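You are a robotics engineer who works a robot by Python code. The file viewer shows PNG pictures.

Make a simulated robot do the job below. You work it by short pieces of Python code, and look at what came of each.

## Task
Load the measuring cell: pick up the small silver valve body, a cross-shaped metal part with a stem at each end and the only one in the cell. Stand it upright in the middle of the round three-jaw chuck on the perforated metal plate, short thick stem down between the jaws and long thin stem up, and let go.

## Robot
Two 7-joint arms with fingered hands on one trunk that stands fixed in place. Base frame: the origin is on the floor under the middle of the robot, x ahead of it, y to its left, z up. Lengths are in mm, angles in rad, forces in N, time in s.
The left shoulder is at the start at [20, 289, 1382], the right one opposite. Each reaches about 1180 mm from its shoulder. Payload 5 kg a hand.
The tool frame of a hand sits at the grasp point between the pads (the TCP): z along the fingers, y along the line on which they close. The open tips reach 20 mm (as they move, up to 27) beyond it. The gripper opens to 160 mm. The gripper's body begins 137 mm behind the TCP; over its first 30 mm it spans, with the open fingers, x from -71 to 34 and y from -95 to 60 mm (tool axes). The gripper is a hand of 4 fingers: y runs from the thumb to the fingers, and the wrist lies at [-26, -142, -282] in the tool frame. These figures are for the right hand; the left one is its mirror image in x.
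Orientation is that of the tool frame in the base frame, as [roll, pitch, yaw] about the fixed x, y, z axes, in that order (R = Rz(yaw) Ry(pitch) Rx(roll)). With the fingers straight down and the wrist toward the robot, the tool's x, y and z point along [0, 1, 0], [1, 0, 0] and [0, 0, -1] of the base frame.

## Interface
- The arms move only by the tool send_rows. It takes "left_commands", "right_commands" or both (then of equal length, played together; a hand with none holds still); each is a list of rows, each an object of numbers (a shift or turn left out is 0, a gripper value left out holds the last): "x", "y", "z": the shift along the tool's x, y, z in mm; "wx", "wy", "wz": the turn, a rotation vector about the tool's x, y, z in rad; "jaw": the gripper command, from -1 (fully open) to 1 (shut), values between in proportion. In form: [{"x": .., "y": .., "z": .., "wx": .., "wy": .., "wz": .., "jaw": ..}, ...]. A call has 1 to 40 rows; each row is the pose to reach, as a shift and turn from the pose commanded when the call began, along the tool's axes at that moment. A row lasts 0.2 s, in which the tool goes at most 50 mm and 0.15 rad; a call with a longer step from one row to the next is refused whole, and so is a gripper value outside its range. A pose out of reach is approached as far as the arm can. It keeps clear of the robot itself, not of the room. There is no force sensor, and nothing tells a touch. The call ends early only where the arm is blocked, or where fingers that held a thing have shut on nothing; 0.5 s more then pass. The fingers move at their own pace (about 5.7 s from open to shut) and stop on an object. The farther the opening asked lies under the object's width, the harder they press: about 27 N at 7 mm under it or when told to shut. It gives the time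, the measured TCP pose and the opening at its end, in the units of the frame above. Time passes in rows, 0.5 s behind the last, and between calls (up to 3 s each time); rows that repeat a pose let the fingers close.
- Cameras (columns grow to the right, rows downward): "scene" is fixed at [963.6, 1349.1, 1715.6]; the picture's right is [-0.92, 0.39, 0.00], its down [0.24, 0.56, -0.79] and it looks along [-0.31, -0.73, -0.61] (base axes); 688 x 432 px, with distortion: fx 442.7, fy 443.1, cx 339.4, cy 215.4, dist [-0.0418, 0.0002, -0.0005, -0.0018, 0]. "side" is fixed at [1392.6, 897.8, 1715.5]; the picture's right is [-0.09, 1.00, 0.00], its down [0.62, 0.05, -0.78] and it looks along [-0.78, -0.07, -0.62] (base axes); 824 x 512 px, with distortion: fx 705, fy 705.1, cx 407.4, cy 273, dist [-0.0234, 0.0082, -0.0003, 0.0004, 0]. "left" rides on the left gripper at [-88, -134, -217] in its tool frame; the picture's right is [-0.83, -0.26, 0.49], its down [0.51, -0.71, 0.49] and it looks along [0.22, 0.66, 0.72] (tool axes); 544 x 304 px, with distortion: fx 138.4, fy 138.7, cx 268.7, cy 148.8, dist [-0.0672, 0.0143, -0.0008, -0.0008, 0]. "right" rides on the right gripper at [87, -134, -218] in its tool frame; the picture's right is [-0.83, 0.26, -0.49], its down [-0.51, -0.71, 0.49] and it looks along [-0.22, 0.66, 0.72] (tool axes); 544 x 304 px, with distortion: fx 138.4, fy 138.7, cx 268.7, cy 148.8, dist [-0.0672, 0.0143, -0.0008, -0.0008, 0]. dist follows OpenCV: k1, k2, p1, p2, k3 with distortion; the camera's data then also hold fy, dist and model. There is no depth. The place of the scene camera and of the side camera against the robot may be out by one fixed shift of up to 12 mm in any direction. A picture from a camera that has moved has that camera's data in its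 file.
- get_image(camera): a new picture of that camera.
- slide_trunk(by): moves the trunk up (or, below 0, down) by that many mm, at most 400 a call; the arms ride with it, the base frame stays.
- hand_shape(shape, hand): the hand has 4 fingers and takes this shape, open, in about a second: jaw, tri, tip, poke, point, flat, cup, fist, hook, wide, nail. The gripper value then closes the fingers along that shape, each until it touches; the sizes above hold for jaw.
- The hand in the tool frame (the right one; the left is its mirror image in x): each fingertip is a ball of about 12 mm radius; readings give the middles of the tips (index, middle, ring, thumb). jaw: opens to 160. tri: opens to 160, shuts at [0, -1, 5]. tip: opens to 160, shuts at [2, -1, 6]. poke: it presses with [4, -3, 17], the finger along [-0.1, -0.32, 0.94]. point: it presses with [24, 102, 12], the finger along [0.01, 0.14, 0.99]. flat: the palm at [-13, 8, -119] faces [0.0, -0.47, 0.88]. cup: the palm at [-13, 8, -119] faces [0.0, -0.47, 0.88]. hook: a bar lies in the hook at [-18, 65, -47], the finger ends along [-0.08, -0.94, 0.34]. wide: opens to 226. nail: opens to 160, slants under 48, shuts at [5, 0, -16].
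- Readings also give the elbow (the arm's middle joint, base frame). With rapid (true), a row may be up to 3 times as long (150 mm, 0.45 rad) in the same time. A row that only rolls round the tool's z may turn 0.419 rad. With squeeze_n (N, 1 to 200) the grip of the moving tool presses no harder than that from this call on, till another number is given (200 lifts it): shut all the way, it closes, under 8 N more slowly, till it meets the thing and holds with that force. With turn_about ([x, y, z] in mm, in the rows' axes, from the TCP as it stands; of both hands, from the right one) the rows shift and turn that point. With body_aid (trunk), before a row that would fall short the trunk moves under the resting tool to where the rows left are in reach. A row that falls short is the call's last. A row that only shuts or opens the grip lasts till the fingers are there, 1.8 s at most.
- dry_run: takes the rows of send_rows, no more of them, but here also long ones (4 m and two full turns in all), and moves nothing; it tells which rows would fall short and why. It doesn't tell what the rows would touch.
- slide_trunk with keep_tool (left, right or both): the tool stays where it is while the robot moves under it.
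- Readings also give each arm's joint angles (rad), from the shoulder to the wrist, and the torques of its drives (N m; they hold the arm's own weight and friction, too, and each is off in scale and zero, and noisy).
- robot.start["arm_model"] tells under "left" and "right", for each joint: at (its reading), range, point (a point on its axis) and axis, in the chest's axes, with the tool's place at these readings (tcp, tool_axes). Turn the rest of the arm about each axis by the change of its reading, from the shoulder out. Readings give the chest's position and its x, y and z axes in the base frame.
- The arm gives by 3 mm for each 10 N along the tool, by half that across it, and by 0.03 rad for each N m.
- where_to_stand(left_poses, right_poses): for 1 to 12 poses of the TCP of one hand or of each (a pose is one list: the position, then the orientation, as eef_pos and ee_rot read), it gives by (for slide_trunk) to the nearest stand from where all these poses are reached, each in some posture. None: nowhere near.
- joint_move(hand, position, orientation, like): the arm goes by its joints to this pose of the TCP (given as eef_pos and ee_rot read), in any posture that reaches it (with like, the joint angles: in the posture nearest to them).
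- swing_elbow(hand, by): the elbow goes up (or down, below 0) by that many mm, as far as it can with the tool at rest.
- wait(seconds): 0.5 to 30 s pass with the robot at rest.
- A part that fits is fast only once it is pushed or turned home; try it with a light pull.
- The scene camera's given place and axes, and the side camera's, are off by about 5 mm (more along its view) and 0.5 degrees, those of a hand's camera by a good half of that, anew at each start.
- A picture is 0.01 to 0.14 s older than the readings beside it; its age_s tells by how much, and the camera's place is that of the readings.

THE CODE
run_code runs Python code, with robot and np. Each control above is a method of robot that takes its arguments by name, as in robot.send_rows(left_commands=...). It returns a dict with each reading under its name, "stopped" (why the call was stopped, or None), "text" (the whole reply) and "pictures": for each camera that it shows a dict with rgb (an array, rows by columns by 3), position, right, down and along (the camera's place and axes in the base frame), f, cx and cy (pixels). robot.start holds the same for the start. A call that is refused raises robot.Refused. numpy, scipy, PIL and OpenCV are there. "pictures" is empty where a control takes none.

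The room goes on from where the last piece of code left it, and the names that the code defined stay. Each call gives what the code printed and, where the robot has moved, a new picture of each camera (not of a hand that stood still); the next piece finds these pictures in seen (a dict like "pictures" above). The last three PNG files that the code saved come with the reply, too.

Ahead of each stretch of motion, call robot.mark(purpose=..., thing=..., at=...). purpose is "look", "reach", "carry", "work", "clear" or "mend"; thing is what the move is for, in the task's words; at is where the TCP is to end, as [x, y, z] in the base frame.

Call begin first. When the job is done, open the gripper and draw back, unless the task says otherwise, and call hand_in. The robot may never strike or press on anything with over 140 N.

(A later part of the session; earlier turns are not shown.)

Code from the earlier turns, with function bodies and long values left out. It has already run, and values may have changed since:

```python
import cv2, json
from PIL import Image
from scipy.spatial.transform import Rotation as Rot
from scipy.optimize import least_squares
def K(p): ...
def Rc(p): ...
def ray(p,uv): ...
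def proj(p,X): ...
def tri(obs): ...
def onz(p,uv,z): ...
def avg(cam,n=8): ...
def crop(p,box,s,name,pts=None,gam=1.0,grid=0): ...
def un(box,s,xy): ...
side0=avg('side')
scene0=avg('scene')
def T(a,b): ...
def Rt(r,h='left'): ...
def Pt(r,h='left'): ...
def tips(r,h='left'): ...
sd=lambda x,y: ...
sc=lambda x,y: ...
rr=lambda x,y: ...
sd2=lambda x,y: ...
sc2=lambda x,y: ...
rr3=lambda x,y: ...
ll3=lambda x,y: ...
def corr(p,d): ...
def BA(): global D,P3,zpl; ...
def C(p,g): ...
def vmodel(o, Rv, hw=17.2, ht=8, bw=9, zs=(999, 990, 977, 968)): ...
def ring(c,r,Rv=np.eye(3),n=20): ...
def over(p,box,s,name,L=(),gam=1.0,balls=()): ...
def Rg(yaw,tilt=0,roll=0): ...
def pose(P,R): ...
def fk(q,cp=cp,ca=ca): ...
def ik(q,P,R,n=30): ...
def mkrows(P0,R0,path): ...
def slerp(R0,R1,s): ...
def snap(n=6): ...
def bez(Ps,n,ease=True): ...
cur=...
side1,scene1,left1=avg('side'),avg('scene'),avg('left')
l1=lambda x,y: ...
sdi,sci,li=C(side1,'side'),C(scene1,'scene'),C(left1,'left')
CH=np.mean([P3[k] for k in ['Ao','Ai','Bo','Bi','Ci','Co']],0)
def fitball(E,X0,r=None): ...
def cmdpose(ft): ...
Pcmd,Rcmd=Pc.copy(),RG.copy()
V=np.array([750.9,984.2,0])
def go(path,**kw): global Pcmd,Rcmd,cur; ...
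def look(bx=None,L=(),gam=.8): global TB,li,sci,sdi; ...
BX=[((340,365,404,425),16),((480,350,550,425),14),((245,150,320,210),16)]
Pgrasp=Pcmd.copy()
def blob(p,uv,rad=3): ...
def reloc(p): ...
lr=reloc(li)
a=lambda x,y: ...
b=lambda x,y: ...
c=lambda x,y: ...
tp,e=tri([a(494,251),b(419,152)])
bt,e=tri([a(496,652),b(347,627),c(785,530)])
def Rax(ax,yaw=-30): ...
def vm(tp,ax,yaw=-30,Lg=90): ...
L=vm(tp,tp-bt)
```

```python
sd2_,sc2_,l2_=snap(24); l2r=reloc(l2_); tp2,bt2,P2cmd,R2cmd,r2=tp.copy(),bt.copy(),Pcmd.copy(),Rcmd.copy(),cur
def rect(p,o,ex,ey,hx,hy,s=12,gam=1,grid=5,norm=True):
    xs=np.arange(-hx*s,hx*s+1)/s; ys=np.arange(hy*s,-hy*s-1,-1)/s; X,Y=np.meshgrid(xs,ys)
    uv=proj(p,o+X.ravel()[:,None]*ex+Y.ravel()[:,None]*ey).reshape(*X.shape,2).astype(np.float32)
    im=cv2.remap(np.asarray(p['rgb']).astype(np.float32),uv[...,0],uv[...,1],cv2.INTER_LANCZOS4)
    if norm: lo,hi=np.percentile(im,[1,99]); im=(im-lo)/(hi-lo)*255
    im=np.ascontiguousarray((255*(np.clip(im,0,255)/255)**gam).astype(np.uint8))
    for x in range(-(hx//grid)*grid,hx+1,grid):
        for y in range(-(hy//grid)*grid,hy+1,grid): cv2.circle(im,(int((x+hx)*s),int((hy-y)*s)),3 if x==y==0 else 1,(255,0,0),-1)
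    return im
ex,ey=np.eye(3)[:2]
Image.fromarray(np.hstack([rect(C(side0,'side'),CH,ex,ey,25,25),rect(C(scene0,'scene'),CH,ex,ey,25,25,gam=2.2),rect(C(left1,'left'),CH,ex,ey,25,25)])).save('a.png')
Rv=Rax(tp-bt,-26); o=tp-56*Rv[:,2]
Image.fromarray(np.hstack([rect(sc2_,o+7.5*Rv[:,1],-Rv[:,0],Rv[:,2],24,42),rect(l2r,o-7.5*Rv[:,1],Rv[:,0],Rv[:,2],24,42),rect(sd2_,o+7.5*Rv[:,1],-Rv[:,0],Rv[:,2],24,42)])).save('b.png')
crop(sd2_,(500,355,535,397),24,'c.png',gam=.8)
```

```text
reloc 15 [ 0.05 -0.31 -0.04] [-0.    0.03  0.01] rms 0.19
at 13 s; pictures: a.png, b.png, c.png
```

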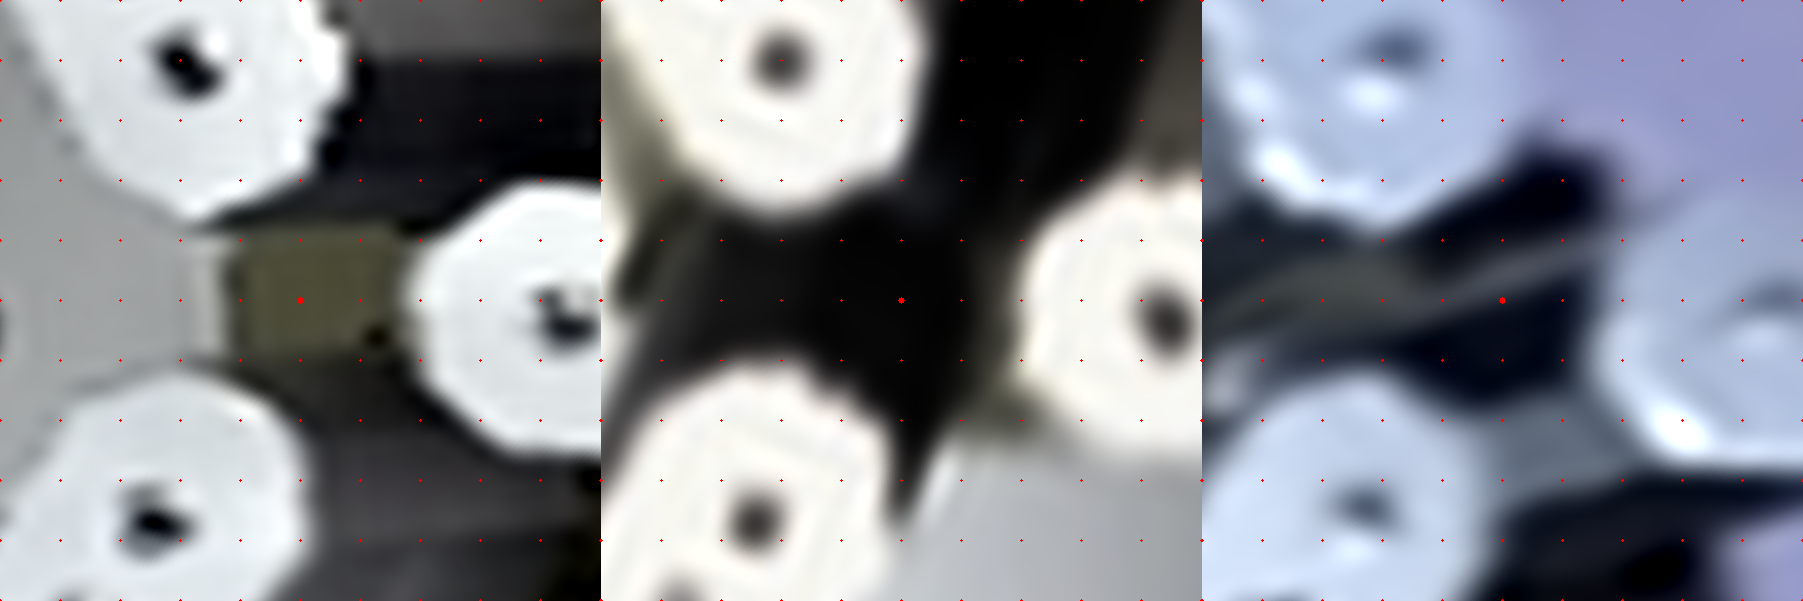

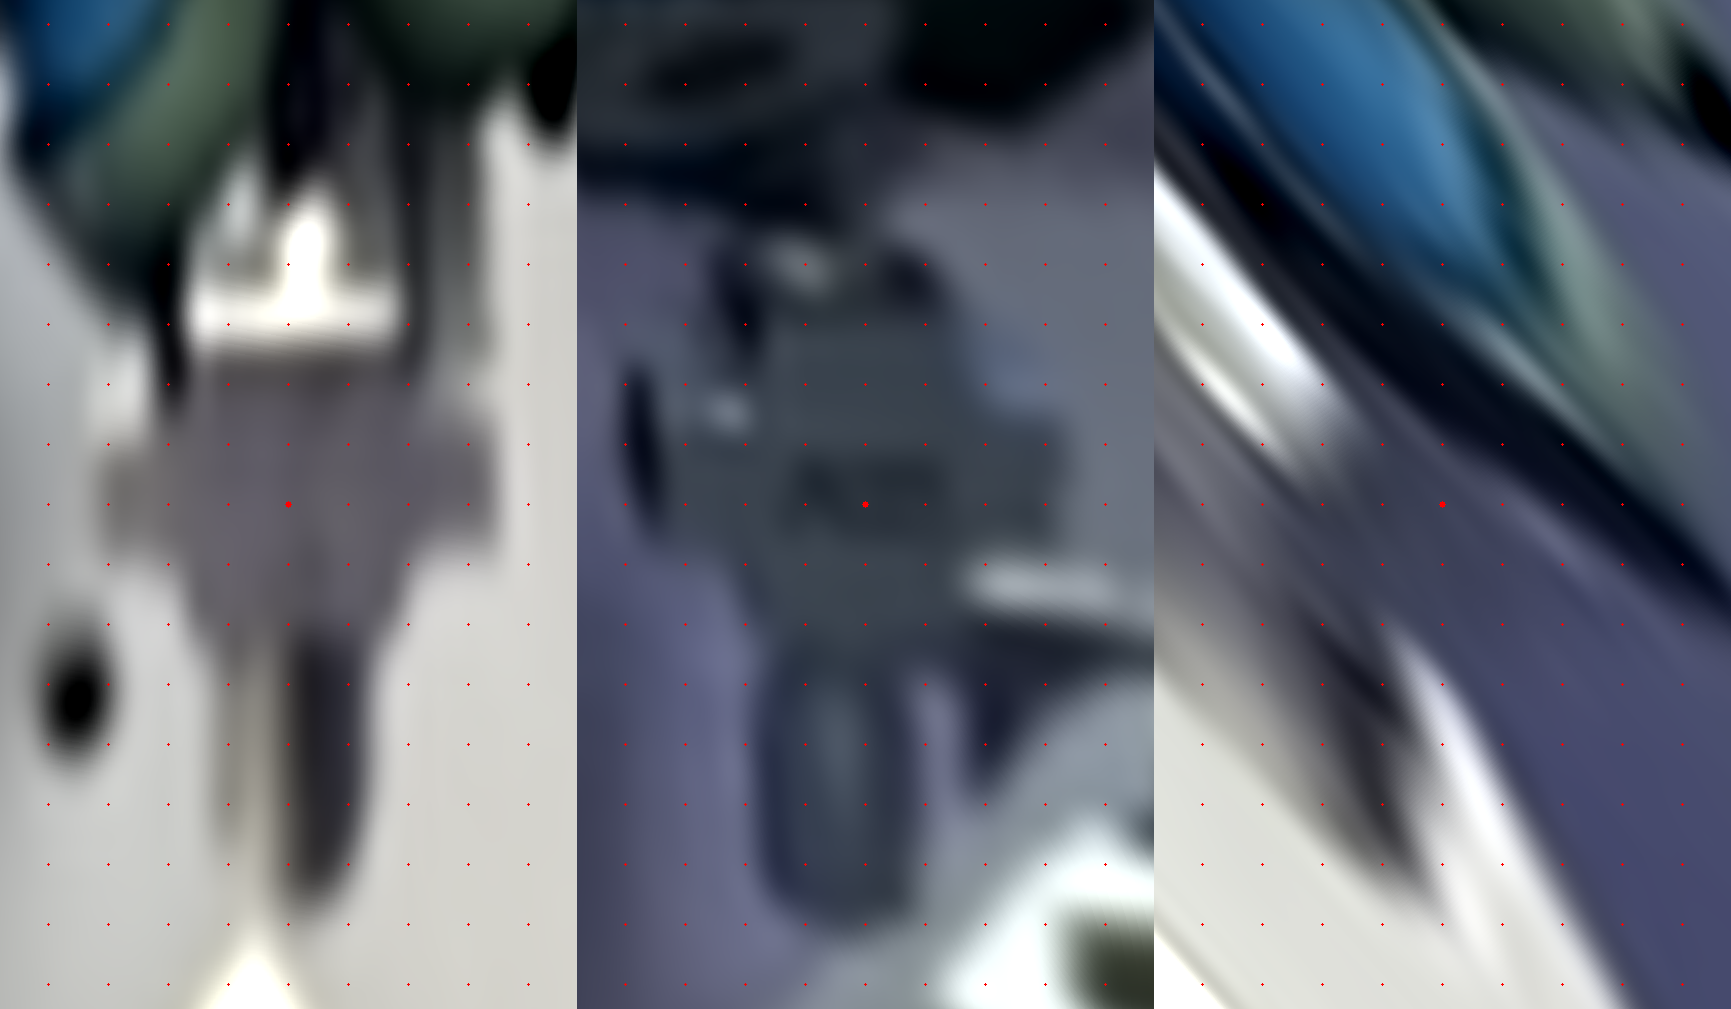

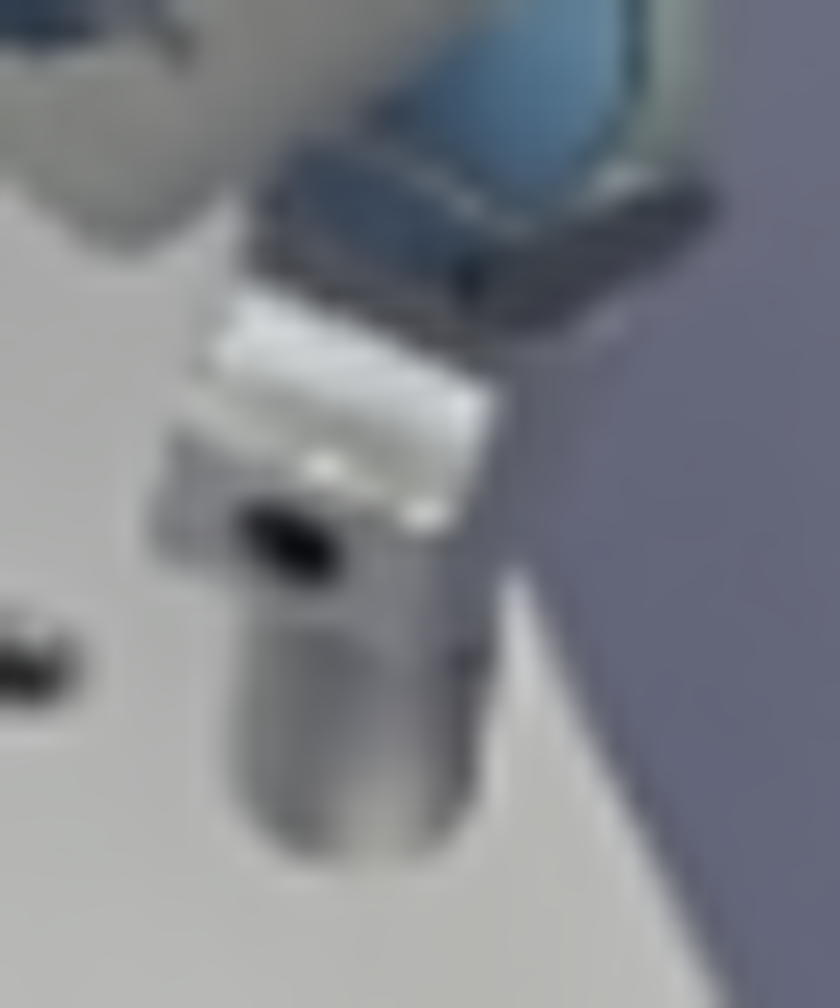

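```python
for n in 'ABC':
    d=(P3[n+'o']+P3[n+'i'])/2-CH; print(n,np.degrees(np.arctan2(d[1],d[0])),np.linalg.norm(d))
print('left strut foot',onz(sci,sc2(253,715)[1],845))
o,d=ray(sci,sc2(630,25)[1]); t=np.linalg.norm((np.array([675,437,0])-o)[:2])/np.linalg.norm(d[:2]); print('top corner',o+d*t)
btl=Rcmd.T@(bt-Pcmd); axl=Rcmd.T@((tp-bt)/np.linalg.norm(tp-bt)); print(btl,axl)
Rup=Rot.from_rotvec(np.cross(Rcmd@axl,[0,0,1])).as_matrix()@Rcmd
for dy in (23,-37):
    R=Rot.from_euler('z',dy,degrees=True).as_matrix()@Rup
    q=np.array(cur['left_joint angles']); path=[]
    for s in np.linspace(0,1,11)[1:]:
        Rr=slerp(Rcmd,R,s); path.append((bt+(CH+[0,0,20]-bt)*s-Rr@btl,Rr))
    path.append((CH+[0,0,-25]-R@btl,R))
    for i,(P,Rr) in enumerate(path):
        q,e=ik(q,P,Rr)
        if i>=9:
            pp=fk(q)[2]; seg=pp[3]+np.linspace(0,1,30)[:,None]*(pp[5]-pp[3])
            print(dy,q,'elb',pp[3],'wr',pp[5],'strut dist',np.linalg.norm(seg[:,:2]-[675,437],axis=1).min())
    print(robot.dry_run(left_commands=mkrows(Pcmd,Rcmd,path))['text'])
```

```text
A -124.07084123462869 27.569509467118394
B 116.29013280913385 27.52741873217671
C -3.8178690234959163 27.69819883506181
left strut foot [1177.04  596.19  845.  ]
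top corner [ 635.05  450.61 1500.47]
[-45.2   -6.84  63.95] [ 0.61  0.15 -0.78]
23 [ 1.94  0.07 -0.91  1.23 -1.62  0.13  1.71] elb [ 442.79  349.53 1520.96] wr [ 665.97  658.37 1358.53] strut dist 137.0174541928331
23 [ 1.86  0.07 -0.92  1.21 -1.29  0.13  1.44] elb [ 452.32  349.25 1487.78] wr [ 666.02  658.37 1313.55] strut dist 133.34373972546032
every row is in reach
left fingertips at the last pose, as now bent (base frame): [[801.0, 864.0, 1093.0], [785.0, 811.0, 1178.0], [774.0, 824.0, 1205.0], [774.0, 856.0, 1093.0]]
-37 [ 1.86  0.42 -1.08  1.01 -1.07  1.24  0.57] elb [ 404.78  500.19 1478.55] wr [ 551.6   868.45 1358.52] strut dist 274.4036023660701
-37 [ 1.8   0.44 -1.03  1.   -1.03  1.22  0.53] elb [ 407.07  506.12 1452.86] wr [ 551.59  868.44 1313.52] strut dist 274.52253605470673
every row is in reach
left fingertips at the last pose, as now bent (base frame): [[797.0, 855.0, 1093.0], [743.0, 841.0, 1178.0], [749.0, 858.0, 1205.0], [777.0, 874.0, 1093.0]]
at 13 s; pictures: scene, side
```

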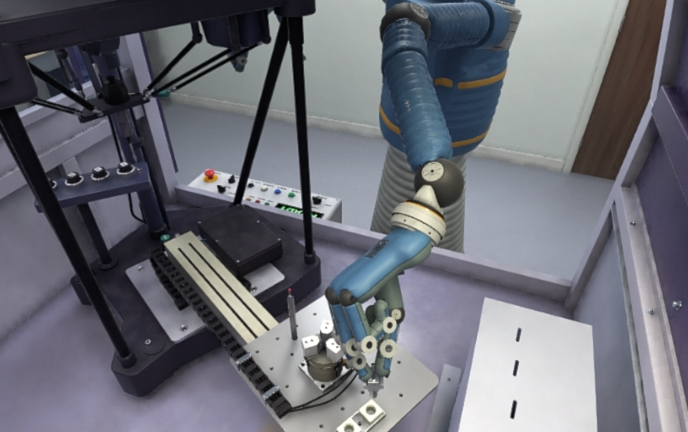

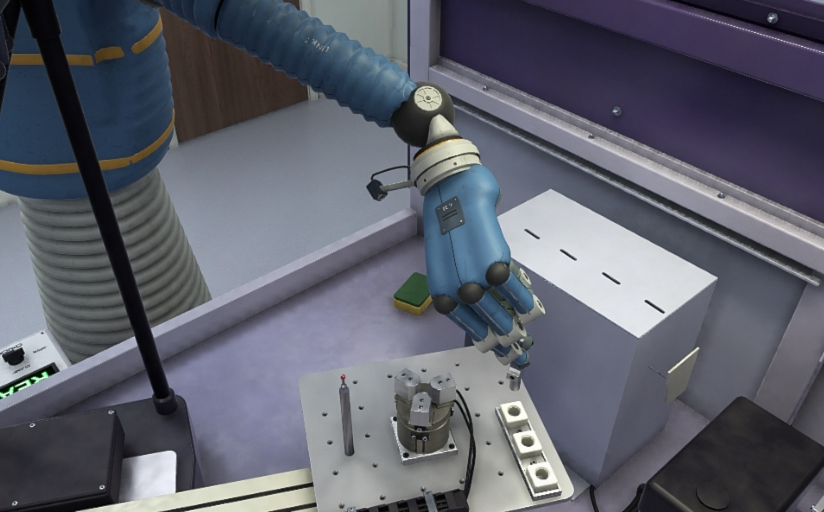

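```python
def onplane(p,uv,o,n):
    c,d=ray(p,uv); return c+d*((o-c)@n)/(d@n)
ax=(tp-bt)/np.linalg.norm(tp-bt)
d=onplane(sd2_,un((500,355),24,(495,395)),tp-45*ax,ax)-onplane(sd2_,un((500,355),24,(240,288)),tp-45*ax,ax); y1=np.degrees(np.arctan2(d[1],d[0]))-90
d=onplane(sc2_,un((335,345),13,(430,495)),tp-43*ax,ax)-onplane(sc2_,un((335,345),13,(568,498)),tp-43*ax,ax); y2=np.degrees(np.arctan2(d[1],d[0]))
print(y1,y2); dy=-63.9-(y1+y2)/2; assert -45<dy<-30
RP=Rot.from_euler('z',dy,degrees=True).as_matrix()@Rup
uB=np.array([np.cos(np.radians(116.1)),np.sin(np.radians(116.1)),0]); TG=CH+1.0*uB
pts,s=bez([bt,bt+[0,0,90],TG+[-5,15,55],TG+[0,0,12]],16)
path=[]
for p,x in zip(pts,s):
    Rr=slerp(Rcmd,RP,min(1,x*1.05)); path.append((p-Rr@btl,Rr))
print(np.array(pts))
robot.mark(purpose='carry',thing='valve body',at=[float(v) for v in path[-1][0]-[0,0,37]])
go(path)
sdi,sci,li=snap(10); lr=reloc(li)
pb=Pcmd+Rcmd@btl; L=vm(pb+93*Rcmd@axl,Rcmd@axl,-64,93)
BX=[((290,290,360,370),13),((385,315,470,420),10),((245,145,335,215),14)]
for p,(bb,s),n in zip((sci,sdi,lr),BX,'abc'): over(p,bb,s,n+'.png',L=L[-61:],gam=.9)
```

```text
-25.798801394092038 -26.600588617332793
[[ 746.75  981.16 1008.32]
 [ 746.89  980.79 1015.41]
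 [ 747.53  979.07 1027.08]
 [ 749.19  974.64 1041.43]
 [ 751.86  967.52 1054.48]
 [ 755.47  957.89 1065.54]
 [ 759.82  946.24 1074.12]
 [ 764.69  933.2  1080.02]
 [ 769.85  919.36 1083.22]
 [ 775.11  905.2  1083.68]
 [ 780.28  891.22 1081.22]
 [ 784.79  878.93 1075.85]
 [ 787.79  870.65 1069.24]
 [ 789.44  866.01 1063.11]
 [ 790.15  863.94 1058.92]
 [ 790.34  863.39 1057.45]]
stopped stopped in row 12 (left hand): the held thing left the tool; the commanded pose is now the measured one t 15.6 cmd [ 784.26  864.19 1135.82] err [-7.66 20.81 21.58] [0.18 0.42 5.11]
left_opening 0.0
left_fingertips [[-4.1, 10.5, 6.5], [14.7, -5.4, -80.2], [45.3, -10.1, -93.1], [-0.3, -11.0, 3.1]]
left_joint angles [1.913, 0.398, -1.105, 1.084, -1.079, 1.199, 0.585]
left_joint torques [32.57, -9.21, -15.16, -13.64, 3.86, 1.51, 0.2]
chest position [10.9, 5.7, 1381.2]
reloc 16 [0.19 1.03 0.77] [ 0.07  0.05 -0.16] rms 0.14
at 16 s; pictures: scene, left, side, a.png, b.png, c.png
```

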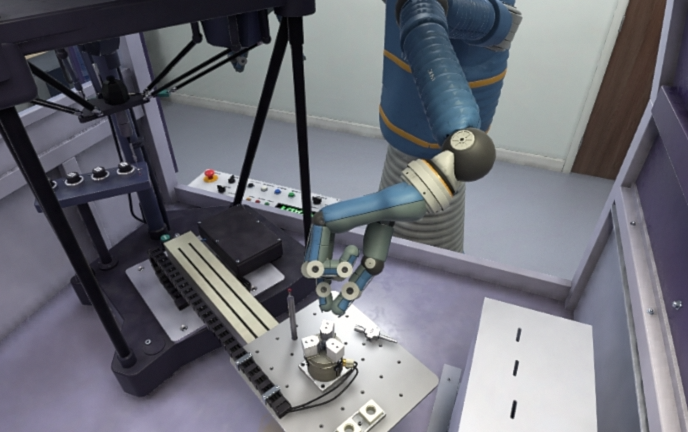

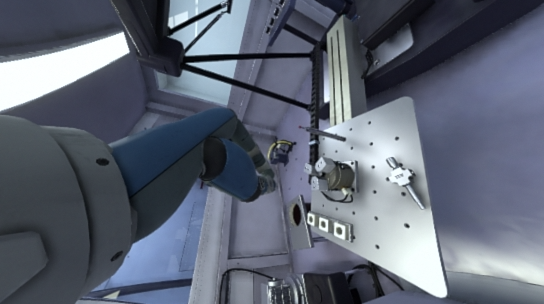

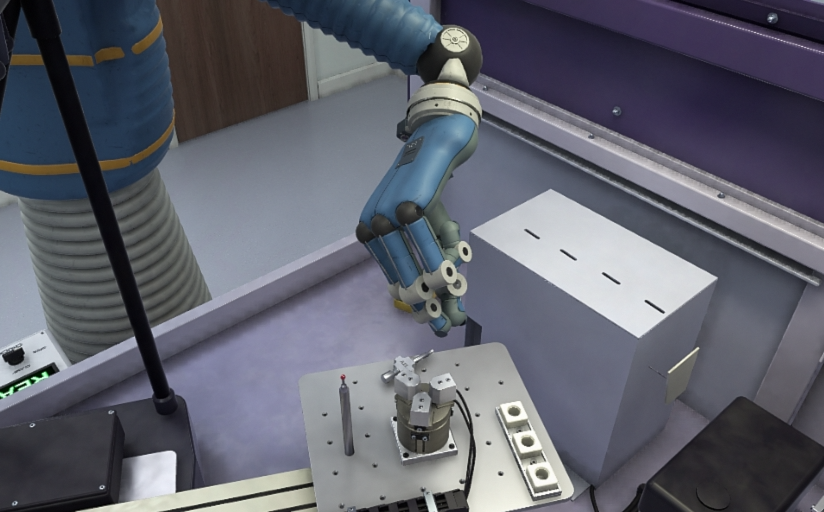

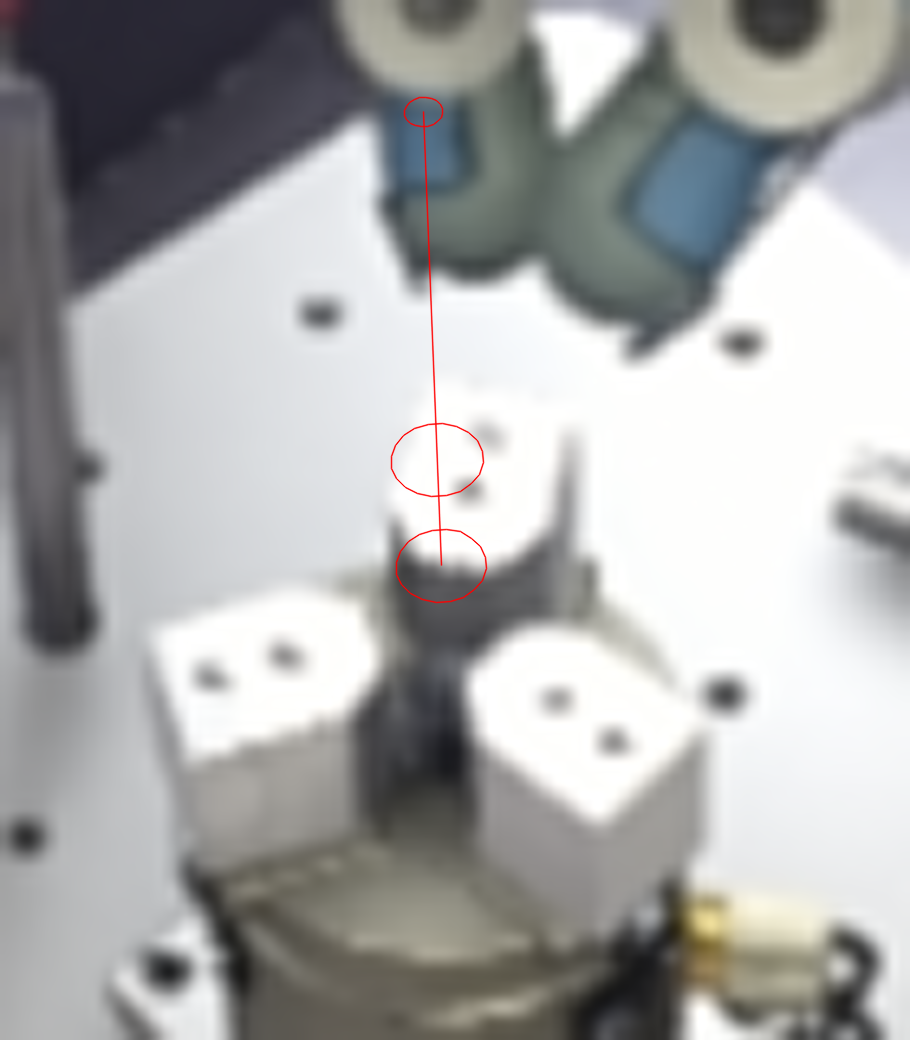

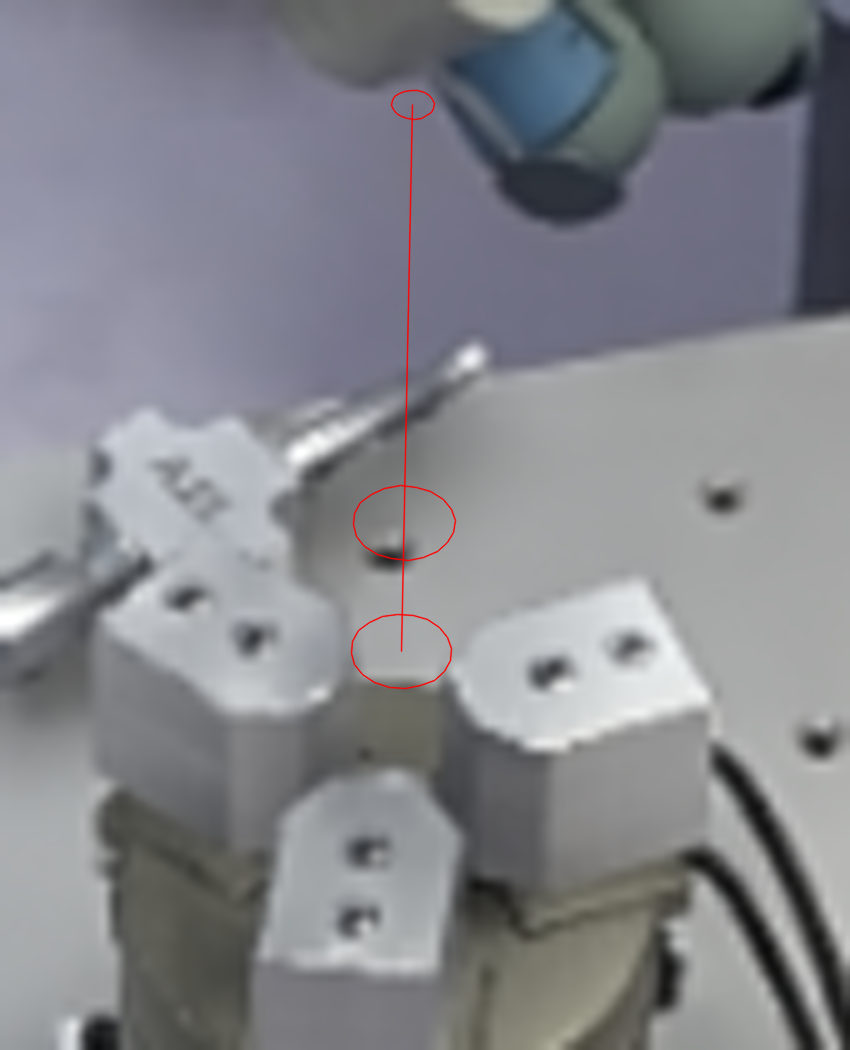

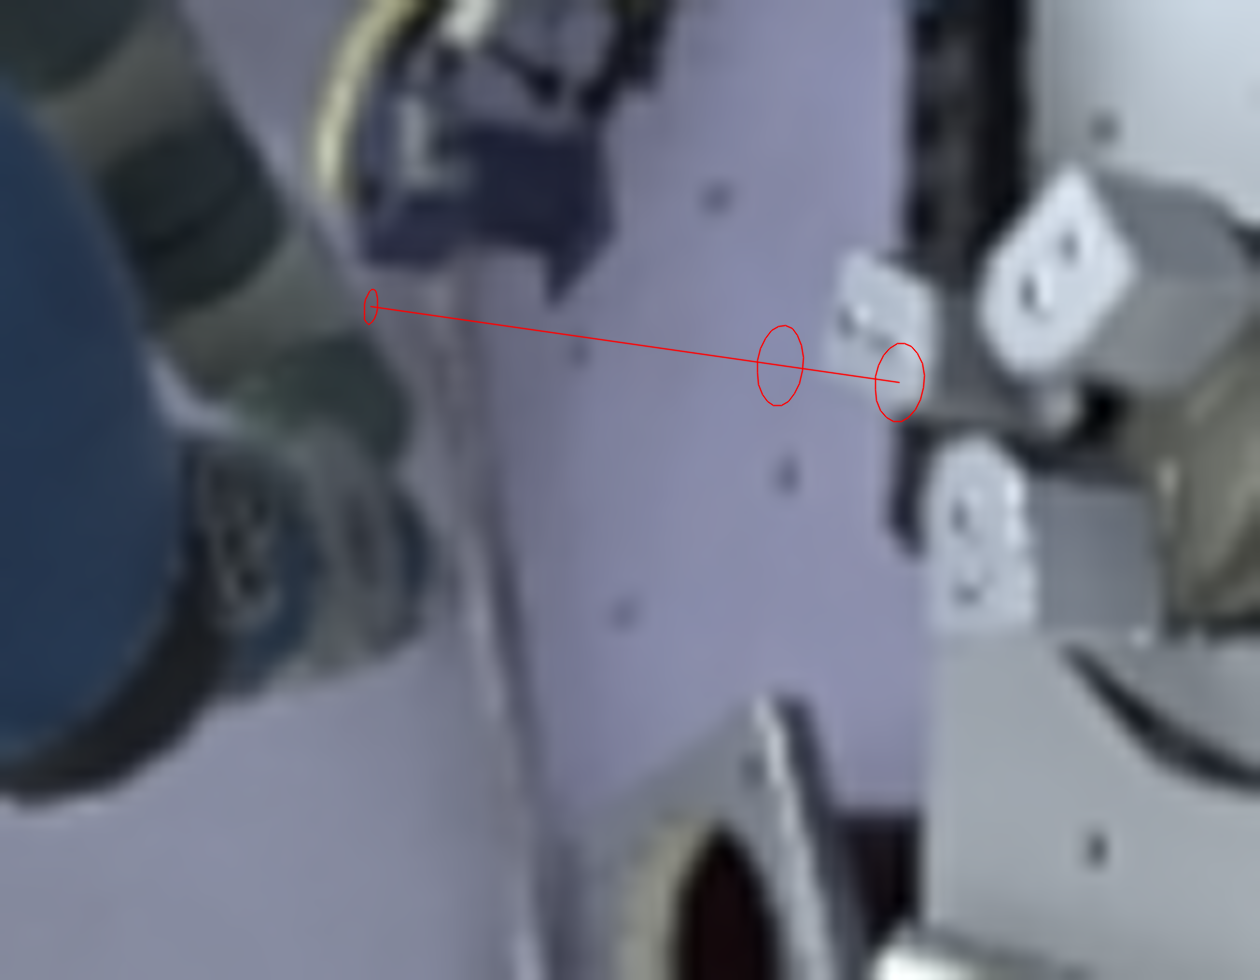

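```python
print(cur['text'])
sd3,sc3,l3=snap(16); l3r=reloc(l3)
crop(sd3,(370,335,450,395),14,'a.png'); crop(sc3,(345,310,405,355),18,'b.png',gam=2); crop(l3r,(370,145,440,220),14,'c.png',gam=1.3)
```

```text
time_s: 15.6
left_eef_pos: [776.6, 885.0, 1157.4]
left_ee_rot: [2.961, -0.65, 1.025]
left_opening: 0.0
left_shape: tip
left_fingertips: [[-4.1, 10.5, 6.5], [14.7, -5.4, -80.2], [45.3, -10.1, -93.1], [-0.3, -11.0, 3.1]]
left_joint angles: [1.913, 0.398, -1.105, 1.084, -1.079, 1.199, 0.585]
left_joint torques: [32.57, -9.21, -15.16, -13.64, 3.86, 1.51, 0.2]
left_elbow: [400.3, 491.6, 1499.4]
right_eef_pos: [641.0, 77.4, 1291.1]
right_ee_rot: [-3.138, 0.002, 1.574]
right_opening: 159.6
right_shape: jaw
right_fingertips: [[11.3, 90.1, 5.4], [-19.6, 91.4, 5.8], [-47.4, 92.9, 0.0], [-0.7, -93.0, 3.5]]
right_joint angles: [2.454, 0.11, 1.016, 1.745, 1.735, 1.018, -1.616]
right_joint torques: [36.34, 14.89, 14.87, -18.18, -3.93, -0.22, 0.25]
right_elbow: [317.2, -310.0, 1716.9]
left joints allow a turn about the tool's z of: [0.698, -3.491]
trunk travel left (down, up): [-384.0, 306.0]
chest position: [10.9, 5.7, 1381.2]
chest axes: [[1.0, 0.0, -0.0079], [0.0, 1.0, -0.0045], [0.0079, 0.0045, 1.0]]
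stopped in row 12 (left hand): the held thing left the tool; the commanded pose is now the measured one
reloc 16 [0.18 1.03 0.77] [ 0.07  0.05 -0.16] rms 0.14
at 16 s; pictures: a.png, b.png, c.png
```

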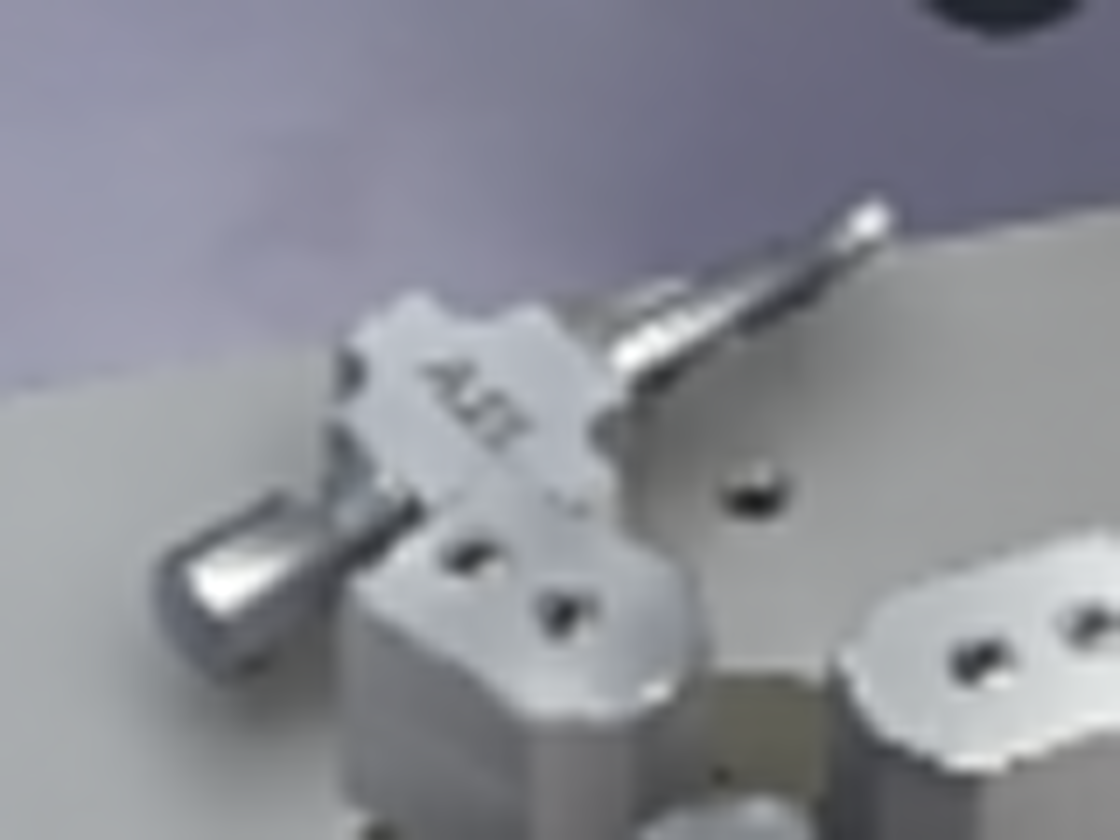

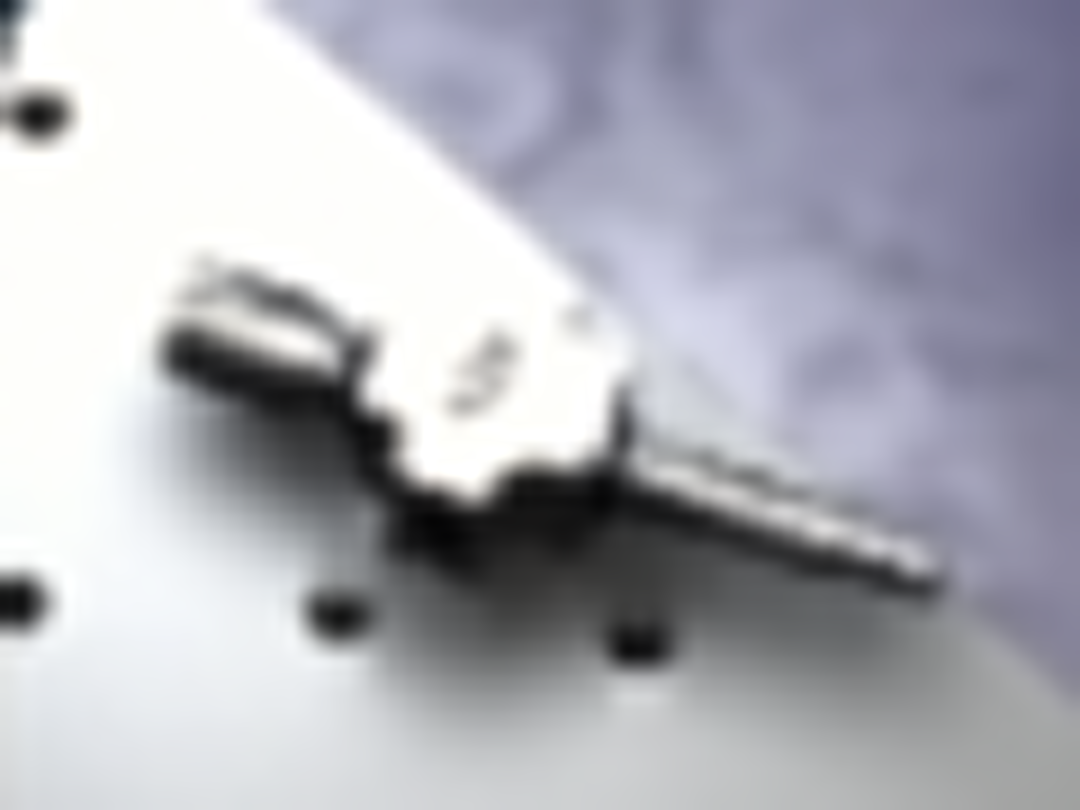

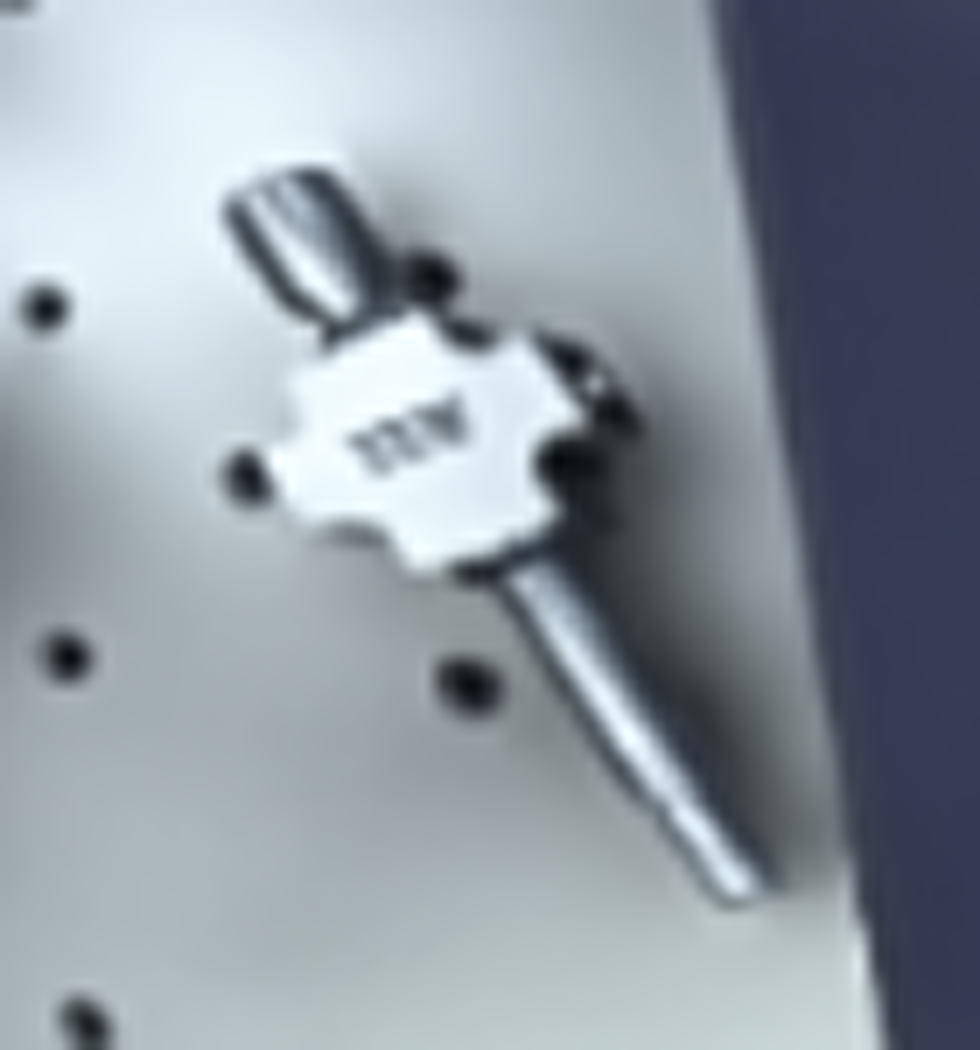

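```python
a=lambda x,y:(sd3,un((370,335),14,(x,y))); b=lambda x,y:(sc3,un((345,310),18,(x,y))); c=lambda x,y:(l3r,un((370,145),14,(x,y)))
tx,e=tri([a(476,402),b(485,375),c(410,437)]); print('text',tx,e)
tp,e=tri([a(880,222),b(940,575),c(748,897)]); print('tip',tp,e)
bt,e=tri([a(205,622),b(185,315),c(280,200)]); print('bot',bt,e,np.linalg.norm(tp-bt))
u=tp-bt; u[2]=0; u/=np.linalg.norm(u); w=np.cross(u,[0,0,1]); print(u,np.degrees(np.arctan2(u[1],u[0])))
Image.fromarray(np.hstack([rect(sd3,tx+8*u,w,u,25,55,s=9),rect(sc3,tx+8*u,w,u,25,55,s=9,gam=2.5),rect(l3r,tx+8*u,w,u,25,55,s=9,gam=1.5)])).save('a.png')
o=np.array([720,850,zpl])
Image.fromarray(np.hstack([rect(sd3,o,ex,ey,150,180,s=3,grid=50),rect(l3r,o,ex,ey,150,180,s=3,grid=50)])).save('b.png')
```

```text
text [669.9  825.68 959.66] [0.14, 0.34, 0.25]
tip [631.85 866.27 951.9 ] [0.19, 0.11, 0.26]
bot [695.5  798.96 951.49] [0.83, 0.99, 0.52] 92.64261229104811
[-0.69  0.73  0.  ] 133.4014540635682
at 16 s; pictures: a.png, b.png
```

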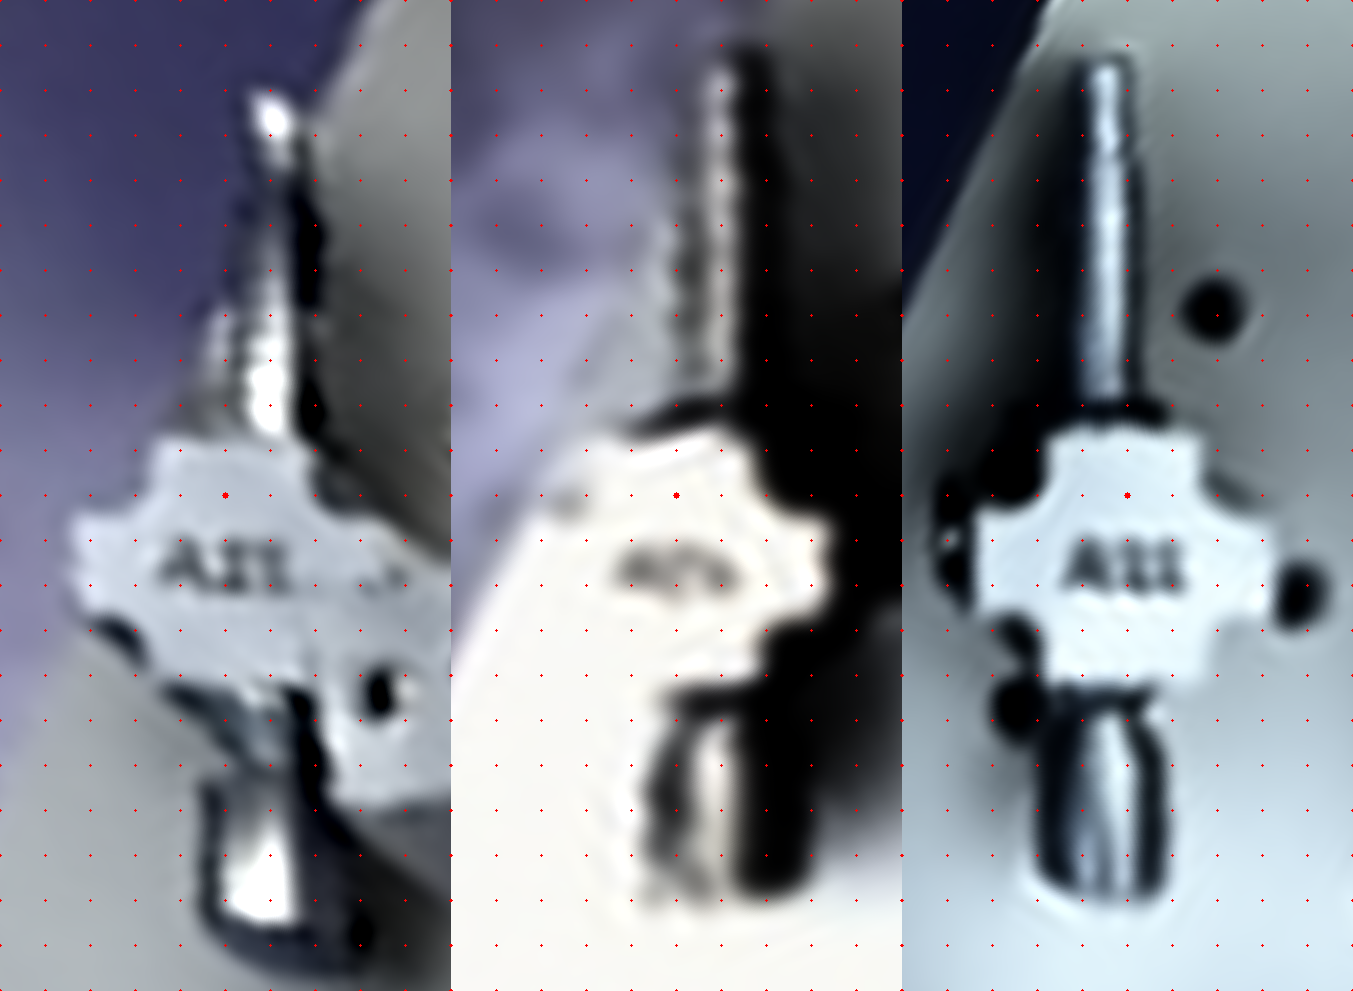

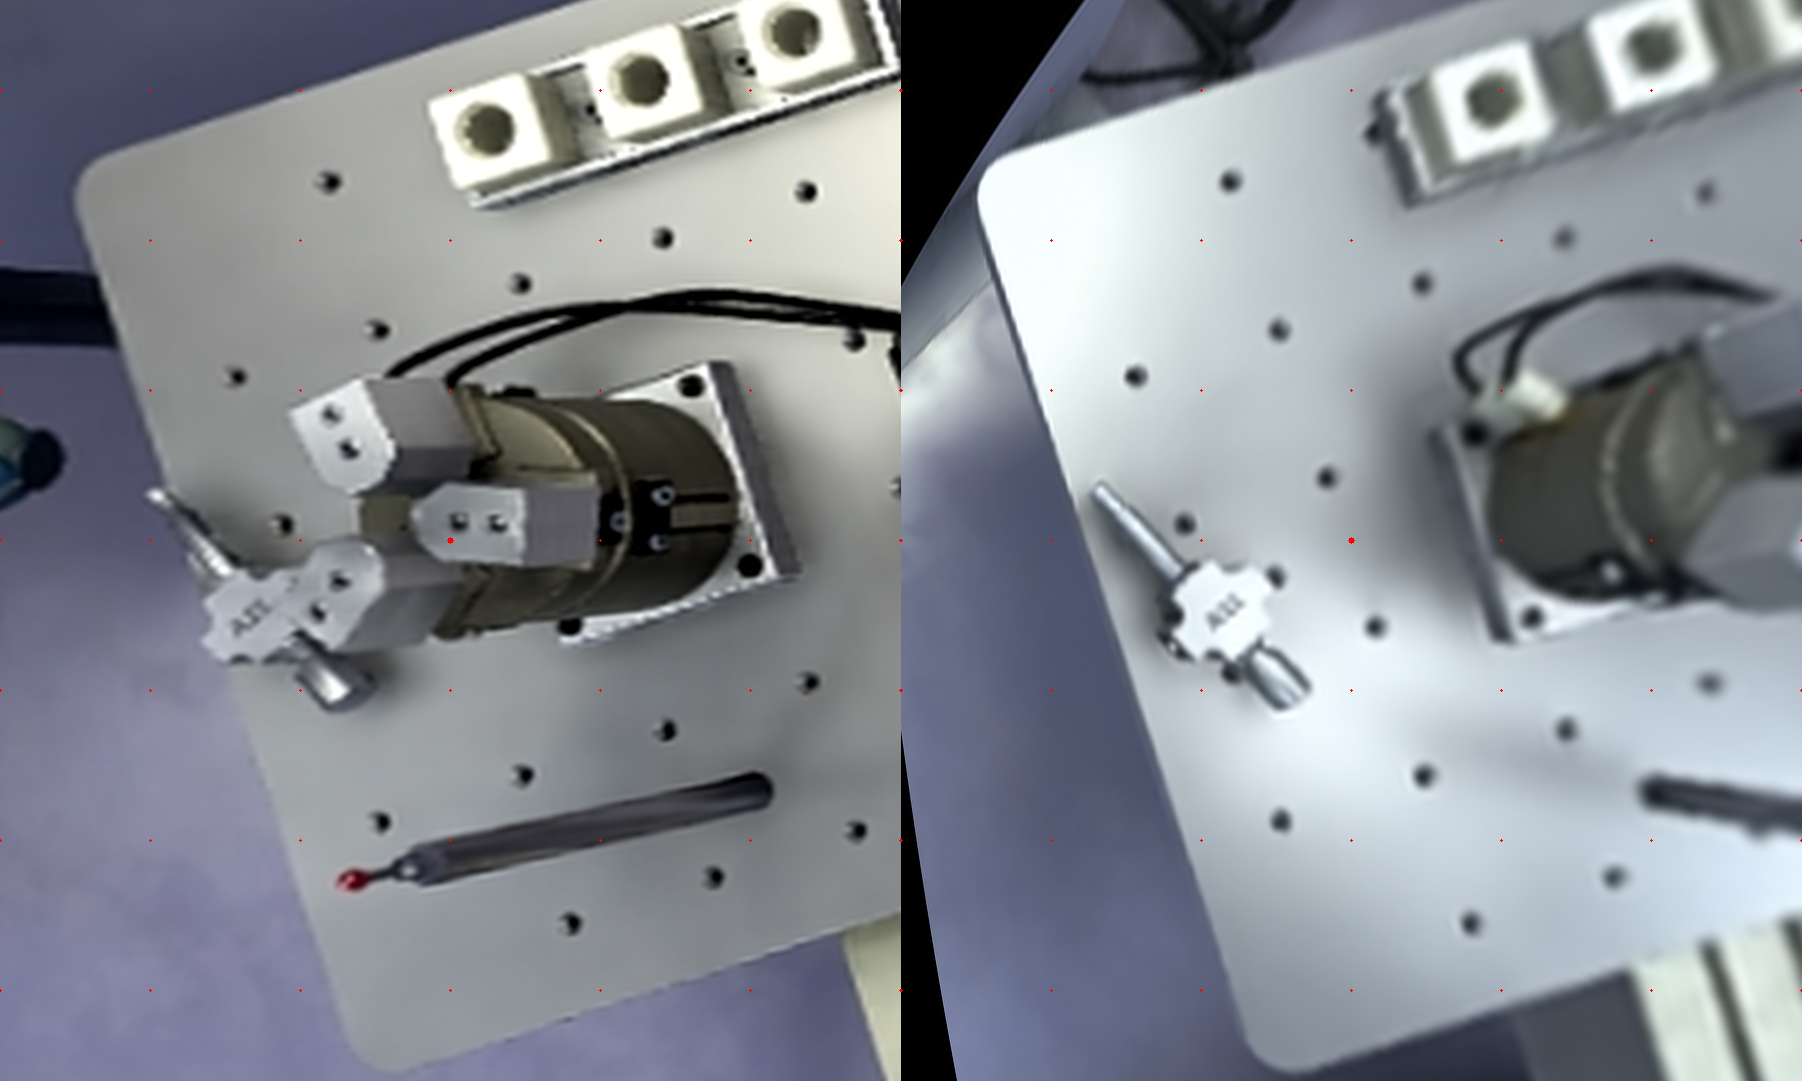

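```python
L=np.concatenate([ring(CH+[0,0,-z],1,n=6) for z in (0,10,20,30,40)])
def st(p,box,s,L=(),gam=1):
    over(p,box,s,'tmp.png',L=L,gam=gam); return np.array(Image.open('tmp.png'))
def ctr(p,X,h):
    q=np.round(proj(p,X)[0]).astype(int); return (q[0]-h,q[1]-h,q[0]+h,q[1]+h)
ims=[st(p,ctr(p,CH+[0,0,-20],16),18,L,.5) for p in (C(scene0,'scene'),sc3,sd3,reloc(C(left1,'left')),l2r,l3r)]
i2=st(sc3,(295,245,395,325),12,gam=.8)
import os; os.remove('tmp.png')
Image.fromarray(np.vstack([np.hstack(ims[:3]),np.hstack(ims[3:])])).save('a.png'); Image.fromarray(i2).save('b.png')
```

```text
reloc 15 [ 0.35 -0.11  0.11] [ 0.11 -0.01  0.05] rms 0.09
at 16 s; pictures: a.png, b.png
```

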